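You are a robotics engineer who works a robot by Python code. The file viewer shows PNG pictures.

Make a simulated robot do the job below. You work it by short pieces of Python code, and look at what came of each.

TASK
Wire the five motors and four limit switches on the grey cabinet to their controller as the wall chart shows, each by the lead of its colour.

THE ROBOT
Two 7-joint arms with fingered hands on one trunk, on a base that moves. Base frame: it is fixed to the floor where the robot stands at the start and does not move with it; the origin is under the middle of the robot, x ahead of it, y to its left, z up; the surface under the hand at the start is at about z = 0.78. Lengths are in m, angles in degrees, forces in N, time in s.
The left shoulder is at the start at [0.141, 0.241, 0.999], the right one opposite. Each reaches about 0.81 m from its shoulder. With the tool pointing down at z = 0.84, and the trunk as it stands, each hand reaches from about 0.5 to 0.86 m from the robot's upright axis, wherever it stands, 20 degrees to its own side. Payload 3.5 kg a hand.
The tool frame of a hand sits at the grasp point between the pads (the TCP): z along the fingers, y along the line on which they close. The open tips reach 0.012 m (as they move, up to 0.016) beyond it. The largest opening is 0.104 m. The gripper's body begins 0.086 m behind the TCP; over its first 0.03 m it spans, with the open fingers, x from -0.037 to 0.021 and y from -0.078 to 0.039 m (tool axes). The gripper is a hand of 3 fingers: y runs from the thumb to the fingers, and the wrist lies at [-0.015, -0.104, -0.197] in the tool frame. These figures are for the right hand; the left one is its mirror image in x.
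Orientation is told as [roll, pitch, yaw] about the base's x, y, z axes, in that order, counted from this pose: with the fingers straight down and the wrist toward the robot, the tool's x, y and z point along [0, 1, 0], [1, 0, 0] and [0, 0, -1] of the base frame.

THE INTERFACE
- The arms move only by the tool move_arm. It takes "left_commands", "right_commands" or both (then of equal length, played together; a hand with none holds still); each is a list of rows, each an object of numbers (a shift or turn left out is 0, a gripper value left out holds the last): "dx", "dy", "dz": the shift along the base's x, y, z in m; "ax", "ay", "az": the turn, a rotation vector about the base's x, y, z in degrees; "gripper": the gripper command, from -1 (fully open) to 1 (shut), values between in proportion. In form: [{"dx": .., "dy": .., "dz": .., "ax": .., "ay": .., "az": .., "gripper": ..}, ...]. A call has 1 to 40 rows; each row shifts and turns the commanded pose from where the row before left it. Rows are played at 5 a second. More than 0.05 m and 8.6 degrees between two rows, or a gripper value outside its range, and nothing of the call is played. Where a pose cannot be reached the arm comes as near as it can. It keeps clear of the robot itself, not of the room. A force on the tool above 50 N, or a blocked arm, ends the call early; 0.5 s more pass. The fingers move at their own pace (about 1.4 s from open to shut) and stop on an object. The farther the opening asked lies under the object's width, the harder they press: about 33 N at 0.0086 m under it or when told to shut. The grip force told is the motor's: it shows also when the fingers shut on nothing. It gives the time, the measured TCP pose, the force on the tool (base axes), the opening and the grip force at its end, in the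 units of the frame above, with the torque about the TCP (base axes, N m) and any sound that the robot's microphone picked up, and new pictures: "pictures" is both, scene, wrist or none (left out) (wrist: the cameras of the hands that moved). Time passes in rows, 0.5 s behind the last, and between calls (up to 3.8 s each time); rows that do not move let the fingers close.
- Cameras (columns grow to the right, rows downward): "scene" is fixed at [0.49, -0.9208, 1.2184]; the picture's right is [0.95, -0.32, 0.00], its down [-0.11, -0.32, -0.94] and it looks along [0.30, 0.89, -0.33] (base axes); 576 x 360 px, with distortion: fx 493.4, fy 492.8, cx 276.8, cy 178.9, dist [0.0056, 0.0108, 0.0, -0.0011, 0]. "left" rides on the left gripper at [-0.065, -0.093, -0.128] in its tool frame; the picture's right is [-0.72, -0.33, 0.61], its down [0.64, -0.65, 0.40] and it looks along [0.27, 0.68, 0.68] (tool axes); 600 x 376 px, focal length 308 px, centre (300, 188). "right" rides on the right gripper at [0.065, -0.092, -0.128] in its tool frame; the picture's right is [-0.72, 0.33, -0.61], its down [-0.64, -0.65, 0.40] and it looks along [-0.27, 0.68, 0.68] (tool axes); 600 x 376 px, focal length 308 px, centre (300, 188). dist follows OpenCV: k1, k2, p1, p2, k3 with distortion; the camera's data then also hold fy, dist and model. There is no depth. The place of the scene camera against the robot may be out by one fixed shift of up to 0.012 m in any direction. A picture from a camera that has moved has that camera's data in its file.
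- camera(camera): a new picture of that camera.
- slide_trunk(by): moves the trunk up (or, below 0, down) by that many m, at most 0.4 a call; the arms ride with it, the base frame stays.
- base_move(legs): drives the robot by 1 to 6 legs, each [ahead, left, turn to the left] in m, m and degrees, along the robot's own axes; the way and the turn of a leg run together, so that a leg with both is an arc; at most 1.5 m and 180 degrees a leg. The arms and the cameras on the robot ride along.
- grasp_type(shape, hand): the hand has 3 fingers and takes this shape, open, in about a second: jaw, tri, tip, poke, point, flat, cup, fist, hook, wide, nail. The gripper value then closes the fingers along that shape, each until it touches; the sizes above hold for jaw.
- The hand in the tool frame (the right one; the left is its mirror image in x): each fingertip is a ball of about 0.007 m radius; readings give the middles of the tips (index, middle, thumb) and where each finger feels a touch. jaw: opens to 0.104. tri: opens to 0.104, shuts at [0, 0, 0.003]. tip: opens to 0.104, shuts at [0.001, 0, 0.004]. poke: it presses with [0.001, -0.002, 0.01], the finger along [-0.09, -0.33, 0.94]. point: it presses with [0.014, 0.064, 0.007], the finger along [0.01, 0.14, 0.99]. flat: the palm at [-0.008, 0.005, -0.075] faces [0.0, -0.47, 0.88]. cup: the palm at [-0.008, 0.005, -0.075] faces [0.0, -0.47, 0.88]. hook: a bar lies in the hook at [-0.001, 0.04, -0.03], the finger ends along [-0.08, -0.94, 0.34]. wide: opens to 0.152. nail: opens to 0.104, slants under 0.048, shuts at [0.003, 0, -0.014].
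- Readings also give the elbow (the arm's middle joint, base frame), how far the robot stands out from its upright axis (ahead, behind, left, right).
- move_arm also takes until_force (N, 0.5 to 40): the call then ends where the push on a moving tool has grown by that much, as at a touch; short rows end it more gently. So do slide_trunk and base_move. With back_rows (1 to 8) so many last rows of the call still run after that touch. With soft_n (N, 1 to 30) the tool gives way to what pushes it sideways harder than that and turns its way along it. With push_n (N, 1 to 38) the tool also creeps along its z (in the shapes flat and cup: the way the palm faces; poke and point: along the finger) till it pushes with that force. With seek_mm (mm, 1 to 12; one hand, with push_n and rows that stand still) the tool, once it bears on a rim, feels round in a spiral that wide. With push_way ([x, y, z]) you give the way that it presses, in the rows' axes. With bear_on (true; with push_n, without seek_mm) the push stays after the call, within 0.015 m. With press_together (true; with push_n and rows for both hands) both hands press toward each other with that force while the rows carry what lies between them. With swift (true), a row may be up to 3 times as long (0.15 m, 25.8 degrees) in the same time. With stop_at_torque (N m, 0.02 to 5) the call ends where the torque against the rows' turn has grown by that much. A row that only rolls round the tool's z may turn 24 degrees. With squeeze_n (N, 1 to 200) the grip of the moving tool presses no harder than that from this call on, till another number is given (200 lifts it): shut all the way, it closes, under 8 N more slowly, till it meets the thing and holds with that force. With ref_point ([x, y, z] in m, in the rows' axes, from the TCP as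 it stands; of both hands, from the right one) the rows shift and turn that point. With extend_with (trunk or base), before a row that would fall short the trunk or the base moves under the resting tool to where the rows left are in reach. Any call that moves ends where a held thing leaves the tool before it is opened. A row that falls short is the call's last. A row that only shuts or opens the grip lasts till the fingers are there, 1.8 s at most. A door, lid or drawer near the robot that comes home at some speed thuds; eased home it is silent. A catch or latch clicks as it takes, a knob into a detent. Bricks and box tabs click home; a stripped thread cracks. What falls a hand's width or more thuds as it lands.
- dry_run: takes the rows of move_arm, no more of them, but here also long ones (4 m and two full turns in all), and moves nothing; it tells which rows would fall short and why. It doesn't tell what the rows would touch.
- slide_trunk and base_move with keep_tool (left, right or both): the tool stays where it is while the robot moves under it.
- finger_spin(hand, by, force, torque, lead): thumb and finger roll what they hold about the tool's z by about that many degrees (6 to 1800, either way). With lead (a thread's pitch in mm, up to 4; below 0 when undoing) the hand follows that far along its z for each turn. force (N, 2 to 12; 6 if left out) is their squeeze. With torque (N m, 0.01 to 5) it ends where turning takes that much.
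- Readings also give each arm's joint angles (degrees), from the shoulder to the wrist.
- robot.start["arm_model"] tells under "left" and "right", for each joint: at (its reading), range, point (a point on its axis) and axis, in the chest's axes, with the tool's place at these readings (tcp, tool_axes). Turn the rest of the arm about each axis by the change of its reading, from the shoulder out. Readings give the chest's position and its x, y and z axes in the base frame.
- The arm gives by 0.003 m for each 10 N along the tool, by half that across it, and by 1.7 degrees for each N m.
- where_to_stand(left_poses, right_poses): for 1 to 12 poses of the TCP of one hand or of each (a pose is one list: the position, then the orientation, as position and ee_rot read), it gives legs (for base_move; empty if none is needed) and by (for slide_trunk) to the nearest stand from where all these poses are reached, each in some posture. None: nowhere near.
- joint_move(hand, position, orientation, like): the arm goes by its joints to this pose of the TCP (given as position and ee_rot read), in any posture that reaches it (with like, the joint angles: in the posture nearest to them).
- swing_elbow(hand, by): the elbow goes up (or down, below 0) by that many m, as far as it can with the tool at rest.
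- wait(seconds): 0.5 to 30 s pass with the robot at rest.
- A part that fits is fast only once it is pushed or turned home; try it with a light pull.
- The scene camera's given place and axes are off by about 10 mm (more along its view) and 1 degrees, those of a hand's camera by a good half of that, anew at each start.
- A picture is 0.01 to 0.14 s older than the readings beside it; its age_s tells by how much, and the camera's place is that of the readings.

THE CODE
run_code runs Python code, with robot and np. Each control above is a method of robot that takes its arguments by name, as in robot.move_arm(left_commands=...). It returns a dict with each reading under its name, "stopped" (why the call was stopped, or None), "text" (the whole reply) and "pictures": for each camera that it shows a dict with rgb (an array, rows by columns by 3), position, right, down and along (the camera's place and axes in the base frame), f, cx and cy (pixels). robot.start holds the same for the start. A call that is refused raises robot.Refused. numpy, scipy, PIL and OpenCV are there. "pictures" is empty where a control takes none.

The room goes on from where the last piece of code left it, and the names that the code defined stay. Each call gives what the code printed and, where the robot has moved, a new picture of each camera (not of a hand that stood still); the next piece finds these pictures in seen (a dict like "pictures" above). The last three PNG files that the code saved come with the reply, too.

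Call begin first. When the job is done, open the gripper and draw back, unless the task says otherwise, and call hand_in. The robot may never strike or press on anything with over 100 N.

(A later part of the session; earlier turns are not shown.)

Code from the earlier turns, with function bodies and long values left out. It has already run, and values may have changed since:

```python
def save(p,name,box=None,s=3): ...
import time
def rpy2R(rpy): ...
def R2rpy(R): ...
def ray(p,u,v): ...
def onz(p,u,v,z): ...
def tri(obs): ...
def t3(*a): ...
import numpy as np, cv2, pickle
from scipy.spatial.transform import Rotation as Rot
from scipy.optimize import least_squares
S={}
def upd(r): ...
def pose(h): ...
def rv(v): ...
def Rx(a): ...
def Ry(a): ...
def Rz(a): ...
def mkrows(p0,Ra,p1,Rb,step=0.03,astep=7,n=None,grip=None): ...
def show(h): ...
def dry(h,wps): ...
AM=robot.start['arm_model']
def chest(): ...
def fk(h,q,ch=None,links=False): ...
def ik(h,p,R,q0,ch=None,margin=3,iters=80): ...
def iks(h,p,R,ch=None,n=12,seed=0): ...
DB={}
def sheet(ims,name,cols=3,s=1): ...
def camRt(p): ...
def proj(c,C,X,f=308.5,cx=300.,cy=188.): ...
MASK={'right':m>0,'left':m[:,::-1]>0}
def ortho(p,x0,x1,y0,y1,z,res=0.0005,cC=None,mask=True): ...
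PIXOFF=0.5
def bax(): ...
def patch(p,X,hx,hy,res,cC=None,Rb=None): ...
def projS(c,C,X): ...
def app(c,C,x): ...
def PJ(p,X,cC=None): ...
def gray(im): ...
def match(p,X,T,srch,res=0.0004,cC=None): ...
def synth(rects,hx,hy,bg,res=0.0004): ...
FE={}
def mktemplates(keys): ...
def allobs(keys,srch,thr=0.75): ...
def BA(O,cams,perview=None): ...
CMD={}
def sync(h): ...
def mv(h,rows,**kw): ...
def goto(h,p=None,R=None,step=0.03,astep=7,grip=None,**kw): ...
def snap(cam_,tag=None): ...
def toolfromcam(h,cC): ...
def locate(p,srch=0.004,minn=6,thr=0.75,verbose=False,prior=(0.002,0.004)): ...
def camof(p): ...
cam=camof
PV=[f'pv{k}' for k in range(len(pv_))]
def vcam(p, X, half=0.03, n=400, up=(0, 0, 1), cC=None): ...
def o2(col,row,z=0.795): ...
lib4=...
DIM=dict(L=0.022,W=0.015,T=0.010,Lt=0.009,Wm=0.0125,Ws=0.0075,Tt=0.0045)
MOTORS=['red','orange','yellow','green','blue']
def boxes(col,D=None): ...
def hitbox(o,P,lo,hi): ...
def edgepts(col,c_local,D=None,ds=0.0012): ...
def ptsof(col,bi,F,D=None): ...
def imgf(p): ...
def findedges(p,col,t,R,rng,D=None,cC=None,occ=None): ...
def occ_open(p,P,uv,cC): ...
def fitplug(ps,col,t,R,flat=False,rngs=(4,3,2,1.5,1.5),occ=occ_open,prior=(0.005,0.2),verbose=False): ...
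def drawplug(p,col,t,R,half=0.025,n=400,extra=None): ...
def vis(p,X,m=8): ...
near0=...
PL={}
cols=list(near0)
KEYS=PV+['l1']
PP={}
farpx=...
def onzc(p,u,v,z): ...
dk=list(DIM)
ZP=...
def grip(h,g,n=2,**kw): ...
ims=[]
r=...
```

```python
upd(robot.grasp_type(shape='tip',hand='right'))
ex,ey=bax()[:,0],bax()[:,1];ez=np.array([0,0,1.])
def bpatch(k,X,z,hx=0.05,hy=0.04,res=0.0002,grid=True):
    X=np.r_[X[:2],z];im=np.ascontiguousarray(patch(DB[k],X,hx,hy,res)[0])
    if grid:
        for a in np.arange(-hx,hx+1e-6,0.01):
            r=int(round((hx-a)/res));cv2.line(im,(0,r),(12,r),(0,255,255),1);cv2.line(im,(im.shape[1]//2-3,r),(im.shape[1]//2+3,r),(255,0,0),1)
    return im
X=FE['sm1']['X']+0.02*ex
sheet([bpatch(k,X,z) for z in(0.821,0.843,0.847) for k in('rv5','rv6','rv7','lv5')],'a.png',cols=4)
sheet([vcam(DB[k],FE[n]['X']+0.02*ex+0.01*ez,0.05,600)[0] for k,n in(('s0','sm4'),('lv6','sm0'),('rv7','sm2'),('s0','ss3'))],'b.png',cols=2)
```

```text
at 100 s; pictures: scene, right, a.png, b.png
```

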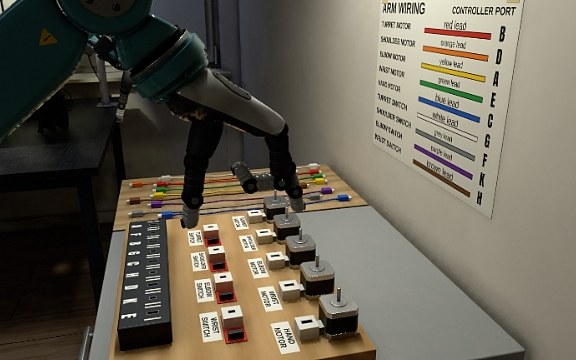

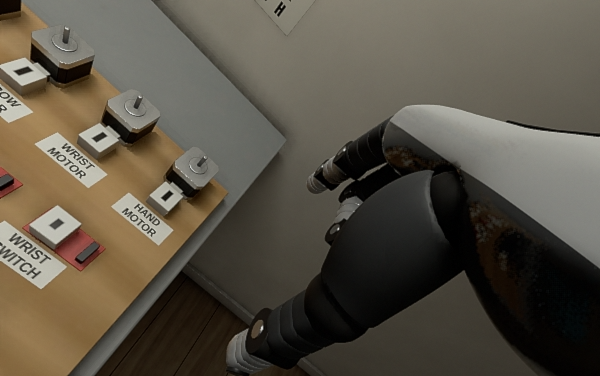

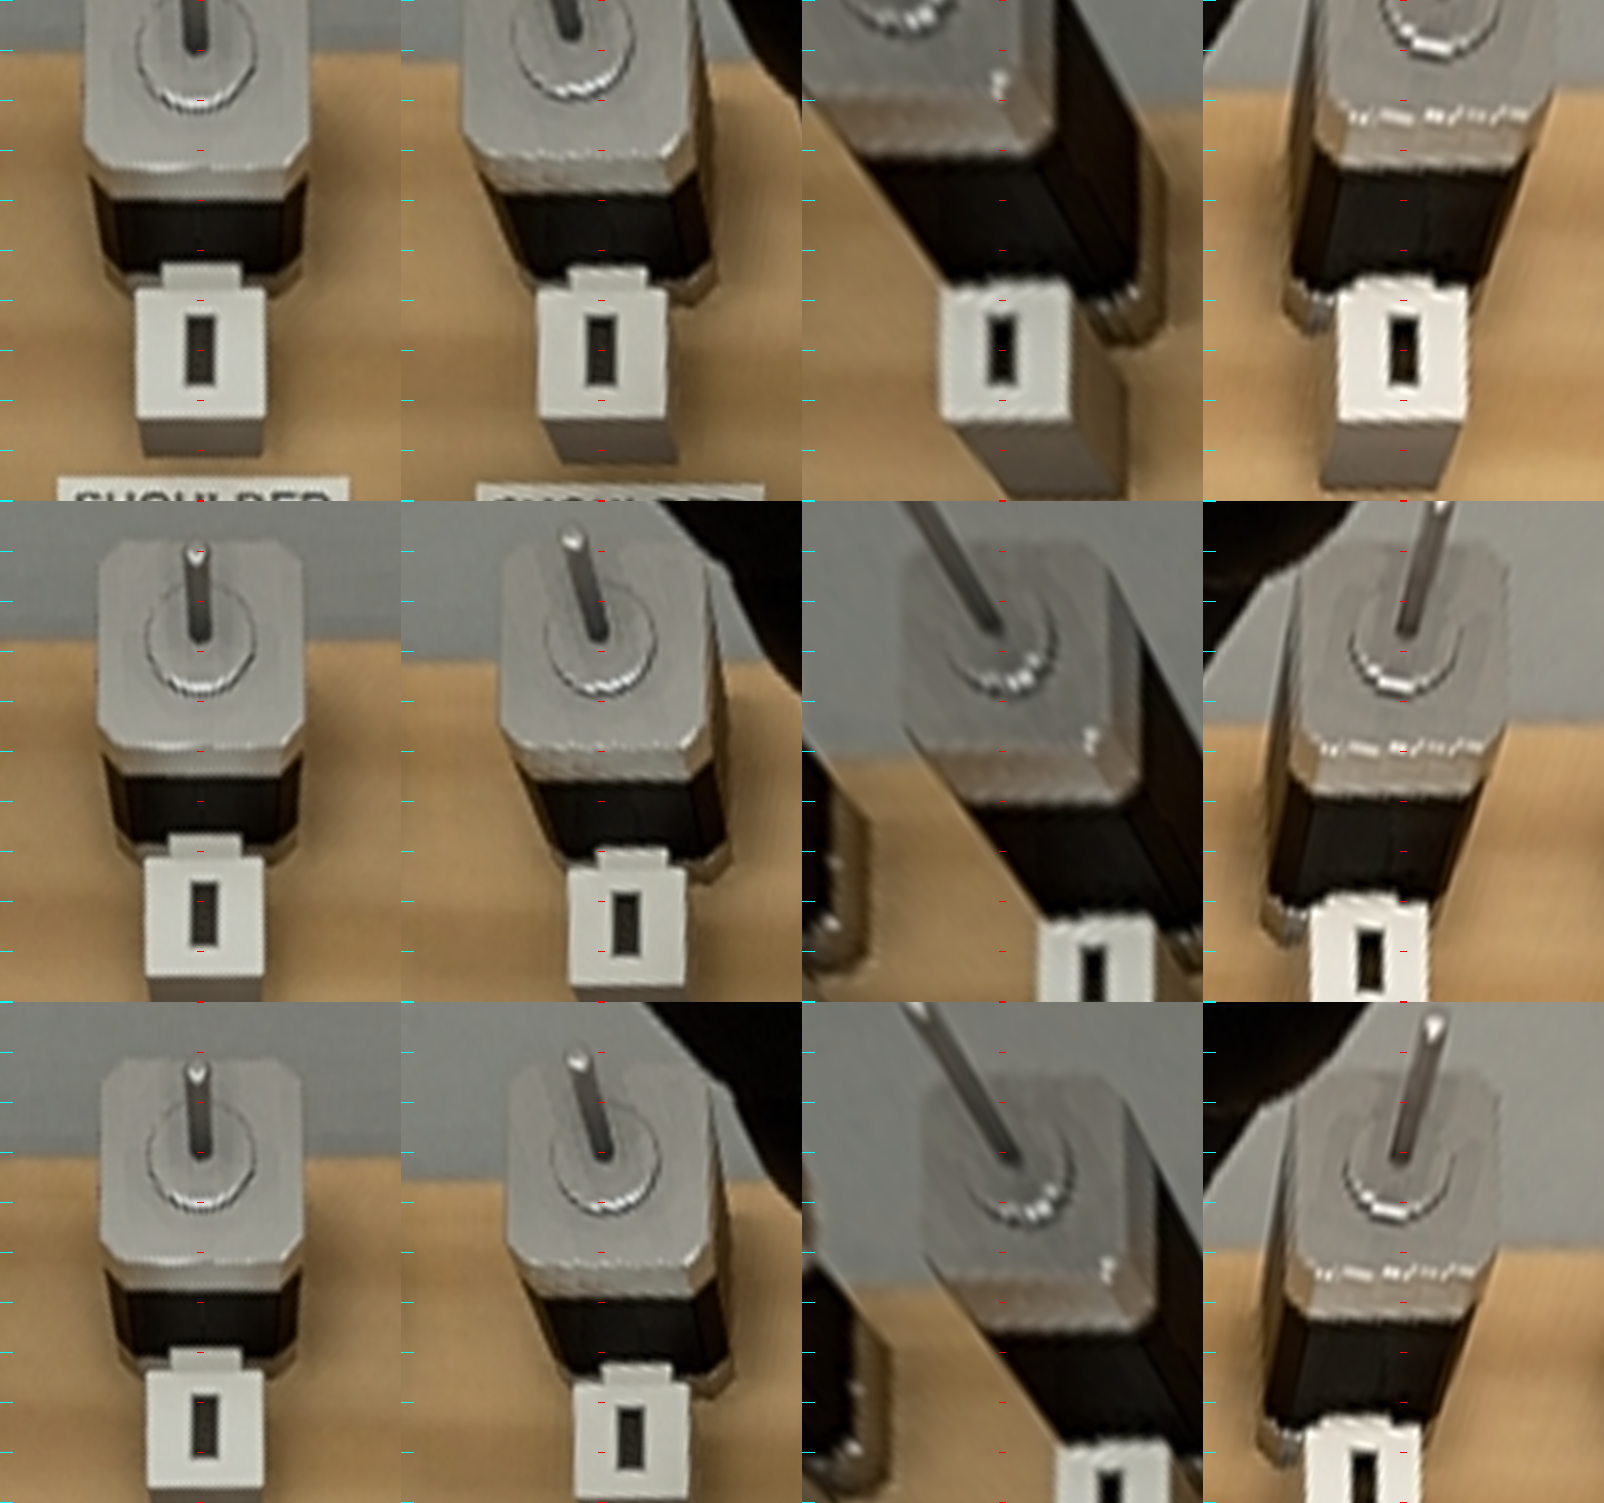

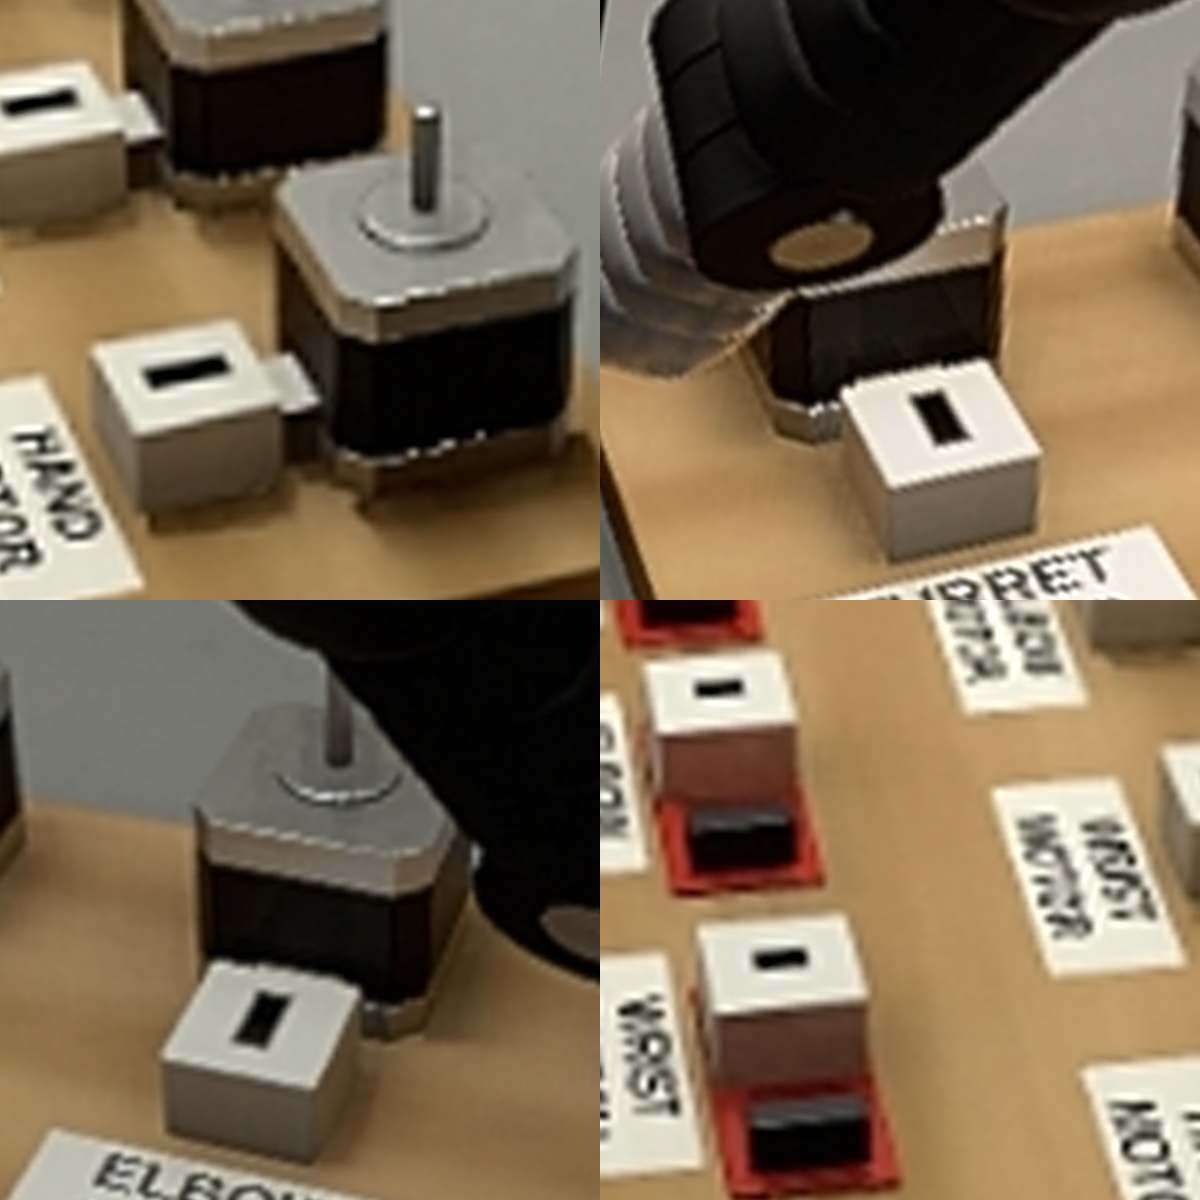

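```python
lib5='''
def frame(y,z):
    y=np.array(y,float);z=np.array(z,float);z/=np.linalg.norm(z);y=y-z*(y@z);y/=np.linalg.norm(y);return np.array([np.cross(y,z),y,z]).T
sd=lambda a:np.sin(np.radians(a));cd=lambda a:np.cos(np.radians(a))
def A_give(al): return frame([0,1,0],[-sd(al),0,-cd(al)])       # left tool in plug frame, hand on tongue side
def A_far(al): return frame([0,-1,0],[sd(al),0,-cd(al)])        # left tool in plug frame, hand on cable side
def A_take(be,s):
    R=frame([0,0,s],[1,0,0]);return R@Ry(be)                      # right tool in plug frame; be>0: cable on index side
def ikc(h,p,R,q0,ch=None,iters=25):
    rg=np.array(AM[h]['range']);mid=rg.mean(1);hw=(rg[:,1]-rg[:,0])/2;q=np.array(q0,float)
    for it in range(3):
        q,e=ik(h,p,R,q,ch,iters=iters)
        if it==2 or e>1e-3:break
        pp,RR,pts,axs=fk(h,q,ch,True);J=np.r_[np.cross(axs,pp-pts).T,0.2*axs.T];n=np.linalg.svd(J)[2][-1]
        g=((q-mid)/hw)**3/hw*4;q=q-n*np.clip(600*(n@g),-6,6)
    return q,e
def track(h,wps,q0,ch=None,start=None):
    q=np.array(q0,float);p0,Ra=start if start else fk(h,q,ch)[:2];out=[]
    for p,R in wps:
        w=Rot.from_matrix(R@Ra.T).as_rotvec();n=max(1,int(np.degrees(np.linalg.norm(w))/15),int(np.linalg.norm(p-p0)/0.08));em=0
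        for k in range(1,n+1):
            q,e=ikc(h,p0+(np.array(p)-p0)*k/n,Rot.from_rotvec(w*k/n).as_matrix()@Ra,q,ch);em=max(em,e)
        out.append((q.copy(),e,em));p0,Ra=np.array(p,float),R
    return out
'''
open('lib5.py','w').write(lib5);exec(lib5)
SOCK={f'm{i}':FE[f'sm{i}']['X'].copy() for i in range(5)};SOCK.update({f's{i}':FE[f'ss{i}']['X'].copy() for i in range(4)})
dl=np.array([FE[f'dl{i}']['X'] for i in range(8)]);cm=dl.mean(0);stp=np.polyfit(np.arange(8),dl,1)[0]
for i,n in enumerate('AFBGCHDKE'):SOCK[n]=cm+stp*(i-4)
print(SOCK)
def chb(bx,by):
    c,C=chest();return c+[bx,by,0],C
Rins=np.array([-ez,ex,np.cross(-ez,ex)]).T
qL=S['left_joint angles'];qR=S['right_joint angles']
def pr(name,o):print('  ',name,o[0].round(0),round(o[1],4),round(o[2],4))
for bx,by in((0,0),(0.05,-0.1)):
    ch=chb(bx,by);print('base',bx,by)
    W=[('near green',PP['green','n'][0],PP['green','n'][1]@A_give(40)),('near white',PP['white','n'][0],PP['white','n'][1]@A_give(40)),('near grey',PP['grey','n'][0],PP['grey','n'][1]@A_give(40)),('far .85',np.array([0.85,0.1,0.787]),Rz(-5)@A_far(45)),('far .85,.27',np.array([0.85,0.27,0.787]),Rz(-5)@A_far(45))]
    RL=frame(ex,-cd(45)*ez-sd(45)*ey)
    W+=[('A',SOCK['A']+0.012*ez,RL),('E',SOCK['E']+0.012*ez,RL)]
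    for w,o in zip(W,track('left',[w[1:] for w in W],qL,ch)):pr(w[0],o)
    for nm,RR in(('yaw90 lean far',frame(ey,-cd(15)*ez-sd(15)*ex)),('yaw-90 lean near',frame(-ey,-cd(25)*ez+sd(25)*ex)),('yaw90 lean near50',frame(ey,-cd(50)*ez+sd(50)*ex))):
        W=[(nm+' '+n,SOCK[n]+0.012*ez,RR) for n in('m4','m0','s0','s3')]
        for w,o in zip(W,track('right',[w[1:] for w in W],qR,ch)):pr(w[0],o)
```

```text
{'m0': array([ 0.7221, -0.0677,  0.821 ]), 'm1': array([ 0.7152, -0.1573,  0.821 ]), 'm2': array([ 0.7083, -0.2469,  0.821 ]), 'm3': array([ 0.7014, -0.3365,  0.821 ]), 'm4': array([ 0.6944, -0.4261,  0.8211]), 's0': array([ 0.6291, -0.1056,  0.821 ]), 's1': array([ 0.6222, -0.1952,  0.8209]), 's2': array([ 0.6153, -0.2848,  0.8209]), 's3': array([ 0.6084, -0.3745,  0.8209]), 'A': array([ 0.5297, -0.0969,  0.8366]), 'F': array([ 0.5271, -0.1307,  0.8366]), 'B': array([ 0.5244, -0.1646,  0.8366]), 'G': array([ 0.5218, -0.1985,  0.8366]), 'C': array([ 0.5192, -0.2323,  0.8366]), 'H': array([ 0.5166, -0.2662,  0.8366]), 'D': array([ 0.514 , -0.3   ,  0.8366]), 'K': array([ 0.5114, -0.3339,  0.8366]), 'E': array([ 0.5087, -0.3677,  0.8366])}
base 0 0
   near green [ 90.  72. -79. 121.  88. -35. -63.] 0.0002 0.0002
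   near white [ 85.  77. -72. 109. 112. -39. -92.] 0.0002 0.0002
   near grey [ 84.  54. -74. 137.  49. -50. -21.] 0.0 0.0002
   far .85 [ 101.   -1.  -57.    5.  106.  -52. -126.] 0.0183 0.0183
   far .85,.27 [ 101.   15.  -54.    5.  110.  -65. -138.] 0.0333 0.0333
   A [111. -20. -90.   5. 127. -77.  16.] 0.1682 0.1682
   E [ 96. -20. -89.   5. 161. -60. -15.] 0.2558 0.2558
   yaw90 lean far m4 [ 108.   37.  -56.   25.   92. -112.  -85.] 0.082 0.082
   yaw90 lean far m0 [104.   4. -51.  25.  90. -94. -59.] 0.0507 0.0628
   yaw90 lean far s0 [ 97.  17. -52.  51.  97. -97. -47.] 0.0002 0.0002
   yaw90 lean far s3 [ 107.   35.  -69.   23.  108. -112.  -85.] 0.0001 0.0002
   yaw-90 lean near m4 [  96.   47.  -69.   83.   35. -104.  127.] 0.0001 0.0002
   yaw-90 lean near m0 [ 109.  -13.  -86.   36.   44. -108.  144.] 0.0001 0.0002
   yaw-90 lean near s0 [ 120.    7. -103.   81.   73. -112.  169.] 0.0117 0.0117
   yaw-90 lean near s3 [ 118.   55. -100.  110.   55. -106.  153.] 0.0 0.0064
   yaw90 lean near50 m4 [  75.   66.  -45.   76.  114.  -53. -111.] 0.0 0.0001
   yaw90 lean near50 m0 [ 87.  30. -63.  93.  53. -48. -43.] 0.0 0.0001
   yaw90 lean near50 s0 [ 80.  45. -60. 119.  47. -54. -31.] 0.0 0.0
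   yaw90 lean near50 s3 [ 68.  85. -51. 107. 116. -35. -99.] 0.0001 0.0001
base 0.05 -0.1
   near green [ 86.  92. -78. 122. 118. -34. -98.] 0.0001 0.0001
   near white [  84.   92.  -76.  105.  135.  -45. -119.] 0.0 0.0
   near grey [ 78.  81. -71. 141.  77. -34. -50.] 0.0171 0.0171
   far .85 [  90.   28.  -56.   50.   99.  -54. -107.] 0.0001 0.0002
   far .85,.27 [  94.   33.  -45.   25.  104.  -71. -133.] 0.0159 0.0159
   A [ 68.  37. -52. 138.  42. -74.  93.] 0.0 0.0001
   E [ 82. -12. -74. 100.  21. -79. 109.] 0.0001 0.0001
   yaw90 lean far m4 [ 106.   30.  -61.   25.  102. -109.  -78.] 0.0119 0.0119
   yaw90 lean far m0 [105.  -3. -62.  29. 100. -85. -50.] 0.0239 0.0239
   yaw90 lean far s0 [ 97.  15. -63.  68. 102. -84. -30.] 0.0 0.0
   yaw90 lean far s3 [ 94.  49. -59.  74. 114. -98. -52.] 0.0 0.0
   yaw-90 lean near m4 [ 109.   44.  -89.  100.   50. -112.  151.] 0.0002 0.0002
   yaw-90 lean near m0 [ 114.  -20.  -98.   41.   63. -109.  159.] 0.0218 0.0218
   yaw-90 lean near s0 [ 125.  -15. -110.   63.   88. -112.  169.] 0.0308 0.0308
   yaw-90 lean near s3 [ 123.   44. -103.  119.   67. -112.  169.] 0.0152 0.043
   yaw90 lean near50 m4 [ 77.  74. -57. 105. 100. -36. -84.] 0.0001 0.0002
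   yaw90 lean near50 m0 [ 88.  18. -68.  98.  37. -57. -25.] 0.0 0.0
   yaw90 lean near50 s0 [ 83.  29. -68. 124.  31. -68. -14.] 0.0 0.0
   yaw90 lean near50 s3 [ 73.  85. -59. 130.  78. -29. -56.] 0.0 0.0
at 100 s; pictures: none, as the robot has not moved
```

```python
R1=rpy2R([0,10,-90])
print(dry('left',[([0.45,0.10,1.0],R1)]))
goto('left',[0.45,0.10,1.0],R1);show('left');save(snap('left','base1'),'a.png',s=2.5)
print(S['stands out'])
print(robot.where_to_stand(left_poses=[[0.955,0.18,0.79]+list(R2rpy(Rz(-5)@A_far(45)))])['text'])
```

```text
every row is in reach
left fingertips at the last pose, as now bent (base frame): [[0.444, 0.041, 0.987], [0.461, 0.041, 0.986], [0.45, 0.156, 1.008]]
left p [0.4523, 0.1003, 0.9971] rpy [0.1, 9.7, -89.8] F [-0.4, 1.1, -0.3] T [0.03, 0.02, 0.0] gap 0.1038 gf 0.0 q [130.3, 39.1, -74.6, 106.6, 121.9, -84.8, -14.5] stop None
[0.668, 0.24, 0.478, 0.581]
legs: [[0.15, 0.0, 0.0], [0.0, 0.0, -15.0]]
by: -0.1
at 103 s; pictures: scene, right, left, a.png
```

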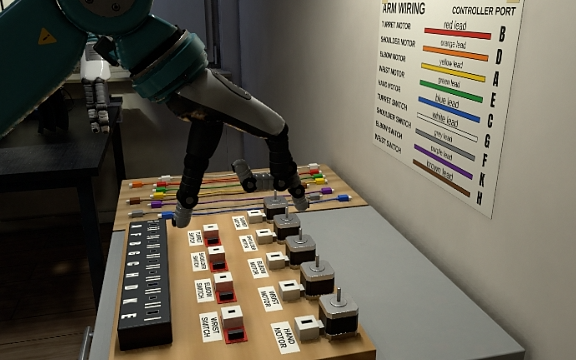

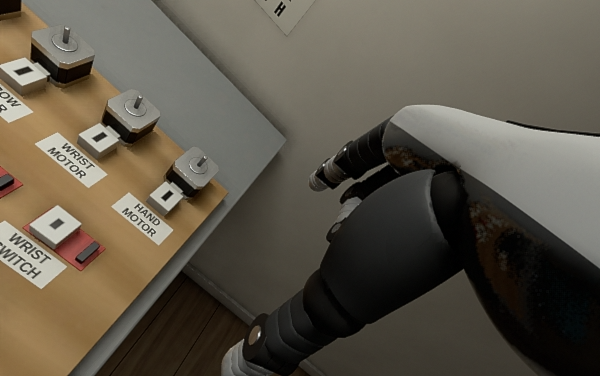

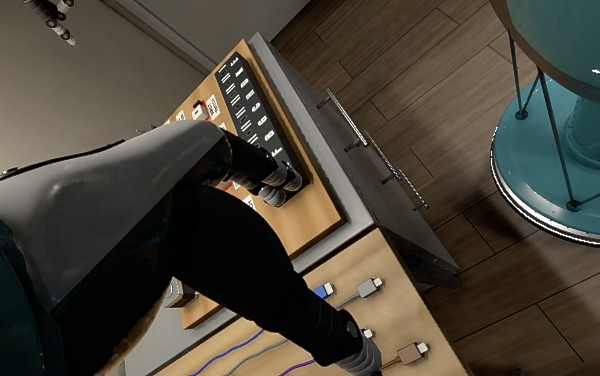

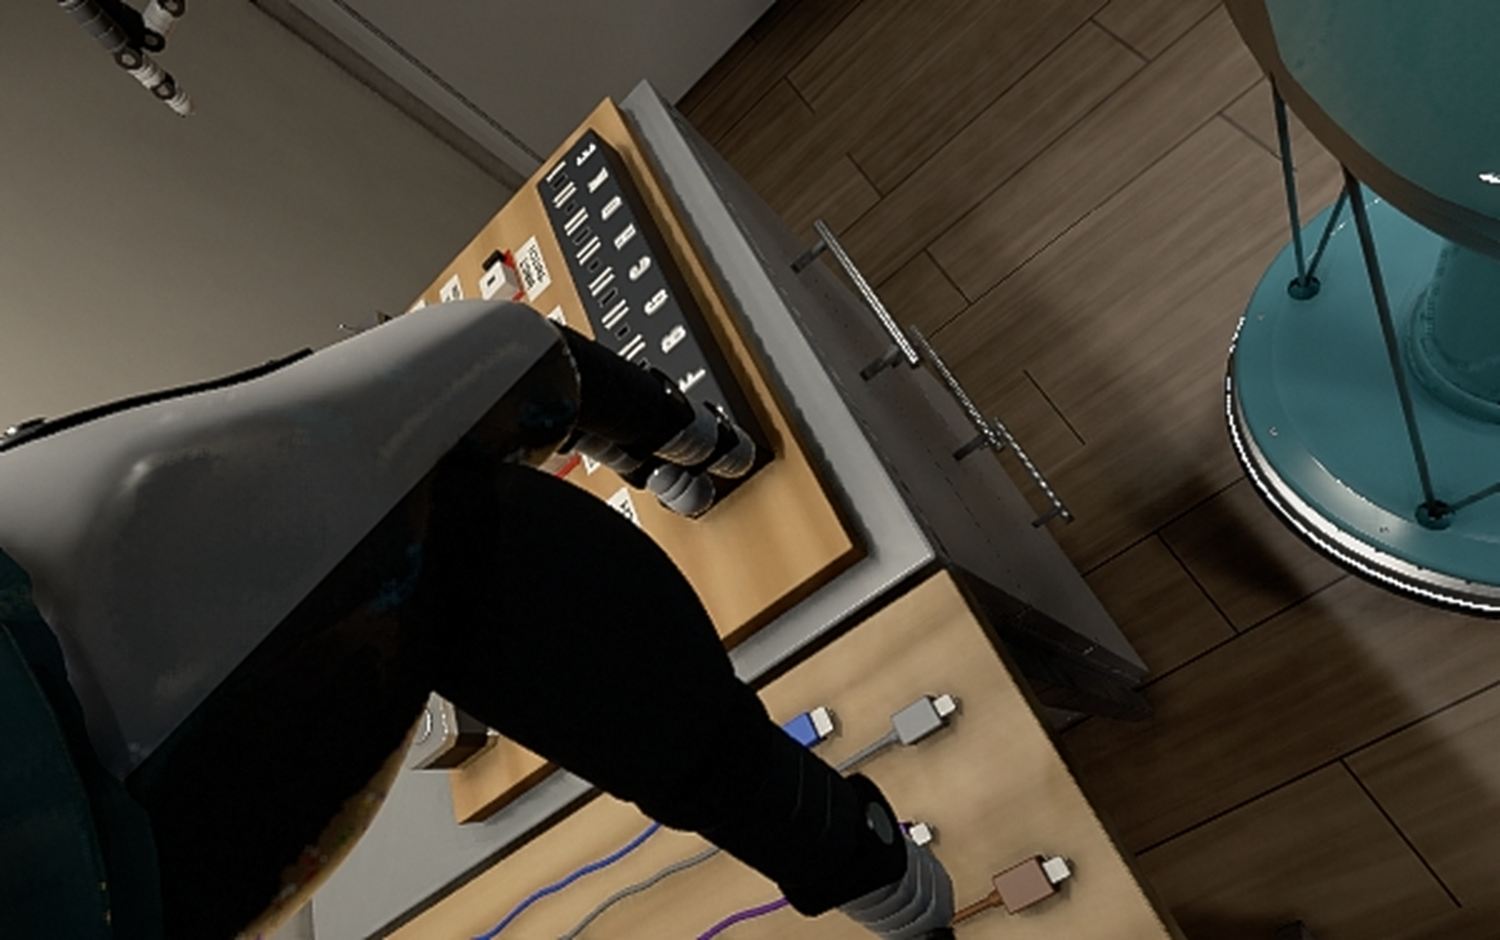

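```python
t0=time.time()
ch=chb(0.08,0.05)
qLp=track('left',[(PP['green','n'][0]+[0,0,0.1],PP['green','n'][1]@A_give(40))],S['left_joint angles'],ch)[-1];pr('pick',qLp)
RRi=frame(ey,-cd(10)*ez-sd(10)*ex)
qRp=track('right',[(np.array([0.62,-0.08,0.93]),RRi)],S['right_joint angles'],ch)[-1];pr('ins',qRp)
Ph=np.array([0.58,0.05,0.92]);out=[]
def marg(h,q):
    rg=np.array(AM[h]['range']);return np.minimum(q-rg[:,0],rg[:,1]-q).min()
for psi in(-20,-45,-70,-90):
  for gam in(-20,0,25,50):
    for rho in(-60,-30,0,30,60):
        Rp=Rz(180+psi)@Ry(gam)@Rx(rho)
        RL=Rp@A_give(40);oL=track('left',[(Ph,RL)],qLp[0],ch)[-1]
        if oL[2]>1e-3:continue
        for s_ in(1,-1):
            RR=Rp@A_take(12,s_)
            wl=RL@[0.015,-0.104,-0.197];wr=RR@[-0.015,-0.104,-0.197]
            if wl[2]<-0.03 or wr[2]<-0.03:continue
            oR=track('right',[(Ph,RR)],qRp[0],ch)[-1]
            if oR[2]>1e-3:continue
            out.append((min(marg('left',oL[0]),marg('right',oR[0])),psi,gam,rho,s_,oL[0].round(0),oR[0].round(0),RR[:,0].round(2),wl.round(2),wr.round(2)))
for o in sorted(out,key=lambda o:-o[0])[:30]:print(round(o[0]),*o[1:])
print(len(out),time.time()-t0)
```

```text
pick [105.  73. -72. 141.  85. -49. -36.] 0.0024 0.0024
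   ins [107.  38. -62.  88. 115. -90. -27.] 0.0001 0.0002
32 -45 0 0 -1 [103.  36. -66. 112. 110. -61. -75.] [100.  31. -70.  87. 130. -83. 113.] [0.84 0.54 0.  ] [-0.01  0.15  0.16] [ 0.09 -0.17  0.1 ]
30 -90 25 -30 1 [  89.   37.  -54.  111.  115.  -70. -137.] [ 70.  20. -35.  86. 134. -81. -84.] [-0.85 -0.4  -0.36] [0.01 0.19 0.12] [ 0.1  -0.2   0.02]
29 -70 0 0 -1 [ 100.   27.  -60.   94.  124.  -83. -104.] [ 96.  44. -69. 111. 115. -60. 143.] [0.99 0.14 0.  ] [0.06 0.14 0.16] [ 0.01 -0.2   0.1 ]
27 -45 -20 -30 -1 [120.  17. -76. 100. 105. -88. -69.] [ 73.  34. -52.  94. 134. -66.  87.] [0.86 0.34 0.39] [-0.02  0.04  0.22] [ 0.07 -0.21 -0.01]
25 -45 -20 0 -1 [109.  26. -68.  96. 118. -78. -69.] [ 87.  30. -63.  82. 139. -84. 109.] [ 0.83  0.55 -0.07] [0.04 0.11 0.19] [ 0.11 -0.19  0.03]
25 -70 50 0 1 [  61.   30.  -34.  106.  128.  -67. -147.] [ 85.  21. -48.  78. 132. -84. -54.] [-0.87 -0.46  0.16] [0.03 0.22 0.01] [ 0.12 -0.17  0.08]
25 -70 25 30 1 [  75.   21.  -41.   82.  139.  -88. -122.] [ 61.  23. -34.  92. 135. -63. -37.] [-0.8  -0.27  0.53] [0.11 0.19 0.03] [ 0.07 -0.21 -0.03]
24 -45 0 -30 -1 [115.  28. -73. 120.  89. -74. -63.] [ 86.  38. -60.  98. 124. -66.  91.] [0.75 0.45 0.49] [-0.07  0.09  0.19] [ 0.06 -0.2   0.06]
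24 -70 25 0 1 [  83.   35.  -50.  104.  126.  -69. -123.] [ 70.  15. -36.  74. 140. -86. -65.] [-0.85 -0.51  0.09] [0.04 0.2  0.1 ] [ 0.13 -0.18 -0.01]
22 -70 -20 -30 -1 [119.  17. -74.  97. 111. -93. -96.] [ 66.  47. -54. 119. 113. -33. 110.] [ 0.92 -0.05  0.39] [-0.01  0.04  0.22] [-0.03 -0.22 -0.01]
22 -20 0 -30 -1 [121.  21. -78. 121.  79. -80. -30.] [ 95.  21. -66.  69. 134. -93.  69.] [0.49 0.72 0.49] [-0.1   0.05  0.19] [ 0.14 -0.16  0.06]
22 -90 25 0 1 [  86.   23.  -49.   84.  132.  -93. -137.] [ 58.  24. -31.  97. 131. -62. -60.] [-0.98 -0.19  0.09] [0.1  0.17 0.1 ] [ 0.06 -0.22 -0.01]
22 -70 0 -30 -1 [110.  30. -68. 112. 104. -77. -98.] [ 85.  50. -64. 122.  97. -42. 128.] [0.87 0.09 0.49] [-0.03  0.11  0.19] [-0.03 -0.21  0.06]
20 -45 25 30 1 [  68.   38.  -44.  109.  133.  -53. -115.] [ 76.  11. -41.  60. 144. -94. -43.] [-0.61 -0.59  0.53] [0.02 0.22 0.03] [ 0.15 -0.16 -0.03]
20 -45 0 -60 -1 [127.  15. -85. 124.  75. -88. -55.] [ 70.  36. -49. 100. 126. -56.  60.] [0.49 0.2  0.85] [-0.14  0.02  0.17] [ 0.05 -0.22  0.  ]
19 -20 0 -60 -1 [133.   3. -90. 112.  80. -96. -33.] [ 83.  21. -55.  70. 137. -86.  44.] [0.36 0.39 0.85] [-0.14 -0.04  0.17] [ 0.14 -0.18  0.  ]
19 -70 -20 0 -1 [109.  17. -67.  81. 125. -96. -94.] [ 79.  44. -59. 109. 126. -53. 128.] [ 0.99  0.15 -0.07] [0.08 0.09 0.19] [ 0.02 -0.22  0.03]
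18 -90 50 0 1 [  70.   19.  -34.   84.  134.  -93. -154.] [ 79.  32. -47. 100. 122. -61. -39.] [-0.98 -0.13  0.16] [0.1  0.2  0.01] [ 0.06 -0.2   0.08]
18 -70 25 -30 -1 [  96.   44.  -65.  126.   97.  -51. -107.] [100.  43. -67. 123.  86. -65. 139.] [0.79 0.31 0.53] [-0.05  0.18  0.12] [-0.04 -0.17  0.14]
18 -45 25 0 -1 [ 90.  47. -64. 126. 101. -38. -90.] [113.  30. -77.  95. 116. -85. 123.] [0.82 0.56 0.09] [-0.05  0.2   0.1 ] [ 0.05 -0.13  0.17]
18 -90 0 -60 1 [ 112.   34.  -73.  126.   87.  -74. -116.] [  68.   13.  -29.   78.  136.  -96. -122.] [-0.49 -0.21 -0.85] [-0.09  0.12  0.17] [ 0.12 -0.19 -0.  ]
17 -20 -20 -30 -1 [122.  15. -78. 101.  99. -87. -42.] [ 85.  18. -60.  63. 142. -98.  74.] [0.63 0.67 0.39] [-0.04  0.02  0.22] [ 0.15 -0.16 -0.01]
16 -70 25 0 -1 [  83.   35.  -50.  104.  126.  -69. -123.] [113.  36. -75. 111. 105. -76. 156.] [0.98 0.16 0.09] [0.04 0.2  0.1 ] [-0.01 -0.14  0.17]
15 -45 25 30 -1 [  68.   38.  -44.  109.  133.  -53. -115.] [ 121.   18.  -86.   78.  128. -100.  139.] [ 0.88  0.32 -0.36] [0.02 0.22 0.03] [ 0.09 -0.08  0.19]
15 -70 0 -60 -1 [119.  27. -79. 129.  77. -78. -86.] [ 71.  51. -60. 124.  89. -21. 102.] [ 0.53 -0.03  0.85] [-0.12  0.08  0.17] [-0.05 -0.22  0.  ]
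14 -90 50 -30 1 [  64.   36.  -39.  112.  121.  -61. -158.] [ 87.  23. -48.  85. 128. -82. -66.] [-0.85 -0.51 -0.16] [0.01 0.22 0.03] [ 0.1  -0.17  0.11]
13 -45 0 30 -1 [ 84.  37. -54. 105. 130. -58. -86.] [ 108.   20.  -79.   69.  139. -102.  130.] [ 0.75  0.45 -0.49] [0.04 0.2  0.09] [ 0.14 -0.13  0.12]
10 -70 25 -30 1 [  96.   44.  -65.  126.   97.  -51. -107.] [  82.    9.  -40.   60.  140. -105.  -91.] [-0.66 -0.66 -0.36] [-0.05  0.18  0.12] [ 0.16 -0.15  0.02]
9 -45 -20 30 -1 [ 93.  32. -59.  96. 128. -68. -67.] [ 103.   20.  -83.   63.  155. -102.  121.] [ 0.62  0.58 -0.53] [0.06 0.18 0.12] [ 0.16 -0.15  0.05]
9 -90 -20 -30 -1 [ 118.   16.  -74.   93.  114.  -98. -118.] [ 49.  42. -42. 135.  52. -35. 163.] [ 0.85 -0.36  0.39] [0.01 0.04 0.22] [-0.1  -0.2  -0.01]
44 13.950379371643066
at 103 s; pictures: none, as the robot has not moved
```

```python
lib6='''
def caps(h,tp,tR,tips):
    sx=1 if h=='right' else -1
    ti,tm,tt=[np.array(v) for v in tips];m=np.array([sx,1,1.])
    idip=ti+m*[0.001,0.0075,-0.0135];ipip=np.array([sx*0.004,0.021+0.55*ti[1],-0.031]);imcp=m*[0.012,0.035,-0.079]
    tdip=tt+m*[0,-0.007,-0.015];tpip=np.array([sx*0.001,-0.029+0.5*tt[1],-0.047]);tb=m*[0,-0.031,-0.086]
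    mdip=m*[-0.010,0.006,-0.029];mpip=m*[-0.011,0.037,-0.029];mm=m*[-0.011,0.038,-0.079]
    L=[(ti,idip,.0075),(idip,ipip,.0085),(ipip,imcp,.009),(tt,tdip,.0075),(tdip,tpip,.0095),(tpip,tb,.014),(tm,mdip,.0075),(mdip,mpip,.0085),(mpip,mm,.009),
       (m*[0,0.025,-0.088],m*[-0.005,-0.04,-0.125],.024),(m*[-0.005,-0.04,-0.125],m*[-0.015,-0.104,-0.197],.045)]
    return [(tp+tR@a,tp+tR@b,r) for a,b,r in L]
def segdist(o,P,a,b):
    # distance between segments o->P (many) and a->b
    ts=np.linspace(0,1,9);Q=a+ts[:,None]*(b-a);d=P-o;L2=(d*d).sum(1)
    s=np.clip(((Q-o)@d.T)/L2,0,1);C=o+s[...,None]*d[None]
    return np.linalg.norm(C-Q[:,None],axis=2).min(0)
def truetool(p,h):
    if p['cam']==h: return toolfromcam(h,cam(p))
    return p[h+'_pose']
def occ_caps(p,P,uv,cC):
    o=np.zeros(len(P),bool)
    for h in('left','right'):
        for a,b,r in caps(h,*truetool(p,h),p[h+'_tips'])[:-1]: o|=segdist(cC[0],P,a,b)<r+0.0003
    return o
def drawplug(p,col,t,R,half=0.03,n=500,extra=None,tips=True):
    im,pj,(c,V,f,n)=vcam(p,t+R[:,0]*0.002,half,n);im=np.ascontiguousarray(im)
    bi,ax,F,sil=edgepts(col,R.T@(c-t),ds=0.0008);P=ptsof(col,bi,F)@R.T+t
    oc=occ_caps(p,P,None,(c,V)) if 'left_tips' in p else np.zeros(len(P),bool)
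    for u,o in zip(pj(P),oc):cv2.circle(im,(int(u[0]),int(u[1])),1,(255,60,60) if o else (0,255,255),-1)
    if tips and 'left_tips' in p:
        for h in('left','right'):
            tp,tR=truetool(p,h)
            for k in(0,2):
                X=tp+tR@p[h+'_tips'][k]
                if np.linalg.norm(X-t)<0.08:
                    u=pj(X);cv2.circle(im,(int(u[0]),int(u[1])),int(f*0.007/np.linalg.norm(X-c)),(255,255,0),1)
    if extra is not None:
        for u in pj(np.array(extra)):cv2.circle(im,(int(u[0]),int(u[1])),2,(255,0,255),-1)
    return im
PINCH=np.array([0,-0.0003,0.0033])
def gval(gap): return float(1-2*gap/0.1025)
def reshape(h,shape):
    upd(robot.grasp_type(shape=shape,hand=h))
'''
open('lib6.py','w').write(lib6);exec(lib6)
reshape('left','tip');grip('left',gval(0.024),3);grip('right',gval(0.024),3)
goto('right',[0.56,-0.25,1.0],rpy2R([0,0,30]))
t,R=PP['green','n'];RL=R@A_give(35);tgt=t+R[:,0]*0.003+[0,0,0.002]-RL@PINCH
print(dry('left',[([0.55,0.18,0.92],rpy2R([0,0,-90])),(tgt+[0,0,0.04],RL),(tgt,RL)]))
goto('left',[0.55,0.18,0.92],rpy2R([0,0,-90]));goto('left',tgt+[0,0,0.035],RL);upd(robot.wait(seconds=0.5));show('left');print(S['left_fingertips'])
p=snap('left');t2,R2=fitplug([p],'green',t,R,flat=True,occ=occ_caps,verbose=True);print((t2-t)*1000)
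sheet([drawplug(p,'green',t2,R2,0.05,700)],'a.png',cols=1)
```

```text
every row is in reach
left fingertips at the last pose, as now bent (base frame): [[0.558, 0.194, 0.788], [0.538, 0.218, 0.835], [0.561, 0.233, 0.789]]
left p [0.5592, 0.2138, 0.8226] rpy [34.8, -0.3, -94.6] F [0.1, 0.5, 0.1] T [-0.03, 0.0, 0.01] gap 0.022 gf 0.0 q [98.1, 71.3, -76.7, 120.7, 97.0, -45.0, -61.3] stop None
[[0.0002, 0.0189, 0.0047], [0.0091, -0.0032, -0.0472], [-0.0005, -0.0201, 0.0033]]
green n [120] med 0.34
[-0.9135 -1.7888  0.    ]
at 114 s; pictures: scene, right, left, a.png
```

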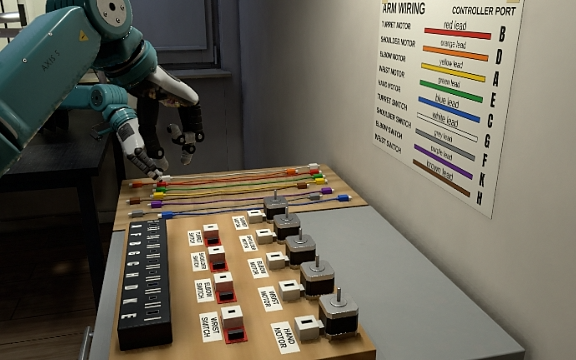

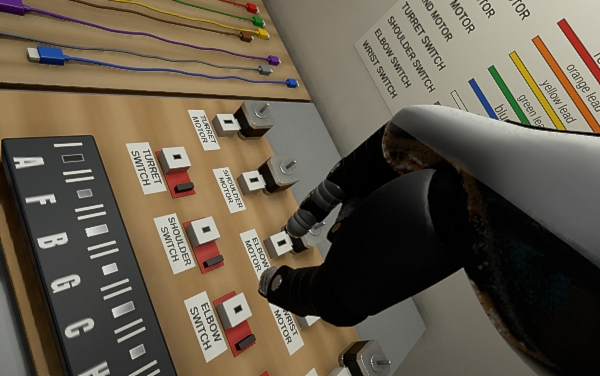

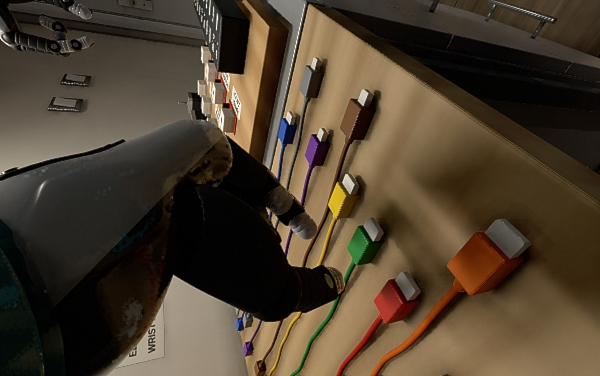

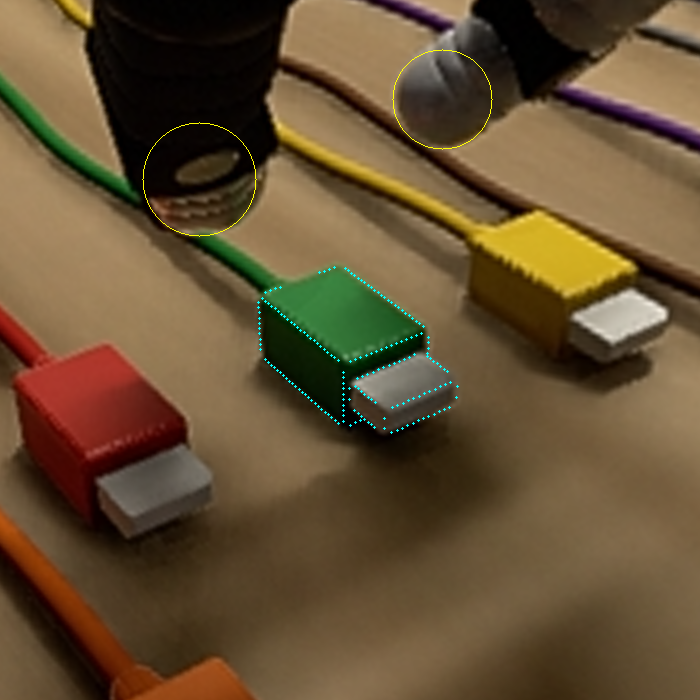

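```python
t2,R2=fitplug([p],'green',t,R,occ=occ_caps,verbose=True,prior=(0.0005,0.01));print((t2-t)*1000)
tt,tR=truetool(p,'left');print('true-cmd',(tt-CMD['left'][0])*1000)
tgt=t2+R[:,0]*0.003;tgt[2]=0.7875;tgt=tgt-RL@PINCH
goto('left',tgt+[0,0,0.005],RL,step=0.015);show('left')
r=mv('left',[dict(dz=-0.001)]*9,until_force=2.5);show('left');print(r['text'])
p=snap('left');tt,tR=truetool(p,'left');print([tt+tR@v for v in p['left_tips']])
sheet([drawplug(p,'green',t2,R2,0.04,700)],'a.png',cols=1)
```

```text
green n [120] med 0.25
[ 0.0443 -2.5654 -0.8301]
true-cmd [ 0.3297  1.1485 -2.1318]
left p [0.5597, 0.2112, 0.794] rpy [35.0, -0.3, -94.5] F [0.2, -0.7, -0.4] T [0.01, 0.0, 0.01] gap 0.022 gf 0.1 q [94.0, 70.4, -79.7, 119.8, 93.4, -40.1, -62.3] stop None
left p [0.5602, 0.211, 0.7918] rpy [34.8, -0.3, -94.6] F [-0.3, 0.1, 1.2] T [0.0, -0.02, 0.03] gap 0.0238 gf 0.0 q [93.7, 70.4, -79.7, 119.6, 93.4, -40.0, -62.6] stop stopped in row 5 (left hand): the force on the tool changed by as much as was asked; the commanded pose now lies on the row's line, as far along as the tool got
time_s: 116.9
left_position: [0.5602, 0.211, 0.7918]
left_ee_rot: [34.8, -0.3, -94.6]
left_contact_force: [-0.3, 0.1, 1.2]
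left_torque: [0.0, -0.02, 0.03]
left_finger_gap: 0.0238
left_grasp_force: 0.0
left_shape: tip
left_fingertips: [[0.0002, 0.0189, 0.0047], [0.0091, -0.0032, -0.0472], [-0.0005, -0.0201, 0.0033]]
left_touch: [-, -, [-0.0025, -0.023, 0.0125]]
left_joint angles: [93.7, 70.4, -79.7, 119.6, 93.4, -40.0, -62.6]
left_elbow: [0.263, 0.5151, 0.9736]
right_position: [0.5606, -0.2497, 0.9997]
right_ee_rot: [0.2, -0.3, 30.0]
right_contact_force: [-0.2, 1.2, -0.1]
right_torque: [-0.01, 0.0, -0.03]
right_finger_gap: 0.024
right_grasp_force: 0.0
right_shape: tip
right_fingertips: [[0.0, 0.0193, 0.0045], [-0.009, -0.0032, -0.0469], [0.0002, -0.0205, 0.0022]]
right_joint angles: [118.9, 58.7, -63.4, 105.9, 92.5, -86.4, 19.4]
right_elbow: [0.3136, -0.4843, 1.0457]
left joints allow a turn about the tool's z of: [210.0, -20.0]
trunk travel left (down, up): [-0.103, 0.651]
robot x, y, heading: [-0.0023, 0.003, -0.3]
stands out: [0.607, 0.24, 0.583, 0.558]
chest position: [0.1199, -0.0012, 1.0087]
chest axes: [[0.942, 0.0, -0.3355], [0.0, 1.0, 0.0], [0.3355, 0.0, 0.942]]
stopped in row 5 (left hand): the force on the tool changed by as much as was asked; the commanded pose now lies on the row's line, as far along as the tool got
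[array([0.5617, 0.1923, 0.7878]), array([0.5412, 0.2163, 0.8354]), array([0.5635, 0.2313, 0.7884])]
at 117 s; pictures: scene, left, a.png
```

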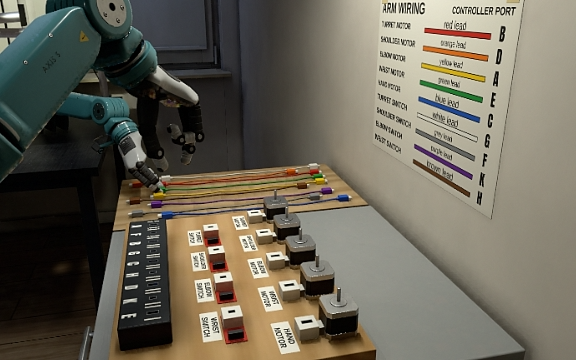

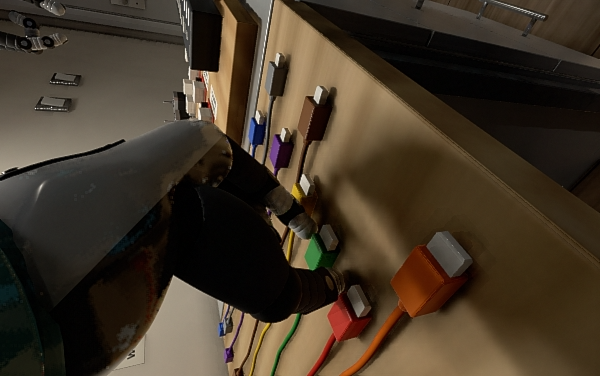

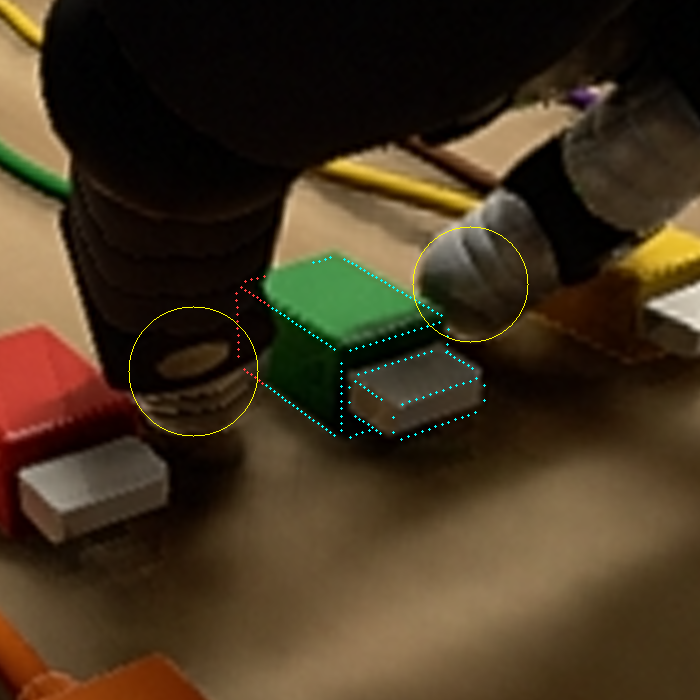

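```python
def touch(h): return S.get(h+'_touch')
r=mv('left',[dict(gripper=1.0),dict(),dict()],squeeze_n=10);show('left');print(S['left_fingertips'],touch('left'))
p=snap('left');t3,R3=fitplug([p],'green',t2,R2,occ=occ_caps,verbose=True,prior=(0.001,0.1))
tt,tR=truetool(p,'left');print([R3.T@(tt+tR@v-t3) for v in p['left_tips']],Rot.from_matrix(R3).as_euler('xyz',degrees=True))
i1=drawplug(p,'green',t3,R3,0.03,600)
rel=(tR.T@(t3-tt),tR.T@R3)
mv('left',[dict(dz=0.005)]*4+[dict()]*2);show('left');print(S['left_fingertips'],touch('left'))
p=snap('left');tt,tR=truetool(p,'left');t3,R3=fitplug([p],'green',tt+tR@rel[0],tR@rel[1],occ=occ_caps,verbose=True,prior=(0.001,0.1))
print([R3.T@(tt+tR@v-t3) for v in p['left_tips']],Rot.from_matrix(R3).as_euler('xyz',degrees=True))
sheet([i1,drawplug(p,'green',t3,R3,0.03,600)],'a.png',cols=2)
```

```text
left p [0.5601, 0.2111, 0.7921] rpy [34.8, -0.3, -94.5] F [0.7, 0.8, 2.0] T [-0.01, -0.01, 0.01] gap 0.0119 gf 4.8 q [93.7, 70.4, -79.6, 119.6, 93.4, -40.0, -62.6] stop None
[[-0.0012, 0.0109, 0.0029], [0.0094, -0.0029, -0.0516], [-0.0001, -0.0136, 0.0034]] [[-0.0019, 0.0075, 0.0059], None, [-0.0007, -0.0095, 0.0033]]
green n [58] med 0.3
[array([0.0038, 0.0099, 0.0038]), array([ 0.0267, -0.0036,  0.0545]), array([ 0.0031, -0.0146,  0.004 ])] [  0.1749  -0.2645 174.417 ]
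left p [0.5601, 0.2108, 0.8108] rpy [34.8, -0.3, -94.6] F [0.4, 0.2, 0.2] T [-0.01, -0.01, 0.01] gap 0.0113 gf 4.1 q [95.5, 70.6, -77.9, 120.1, 95.0, -42.6, -61.7] stop None
[[-0.0012, 0.0109, 0.0029], [0.0091, -0.0025, -0.0556], [-0.0001, -0.0136, 0.0034]] [[-0.0012, 0.0069, 0.0038], None, [0.0003, -0.0078, 0.0033]]
green n [66] med 0.22
[array([0.0037, 0.01  , 0.0039]), array([ 0.0301, -0.002 ,  0.0575]), array([ 0.0033, -0.0146,  0.0044])] [  0.9942  -1.1213 173.5567]
at 120 s; pictures: scene, left, a.png
```

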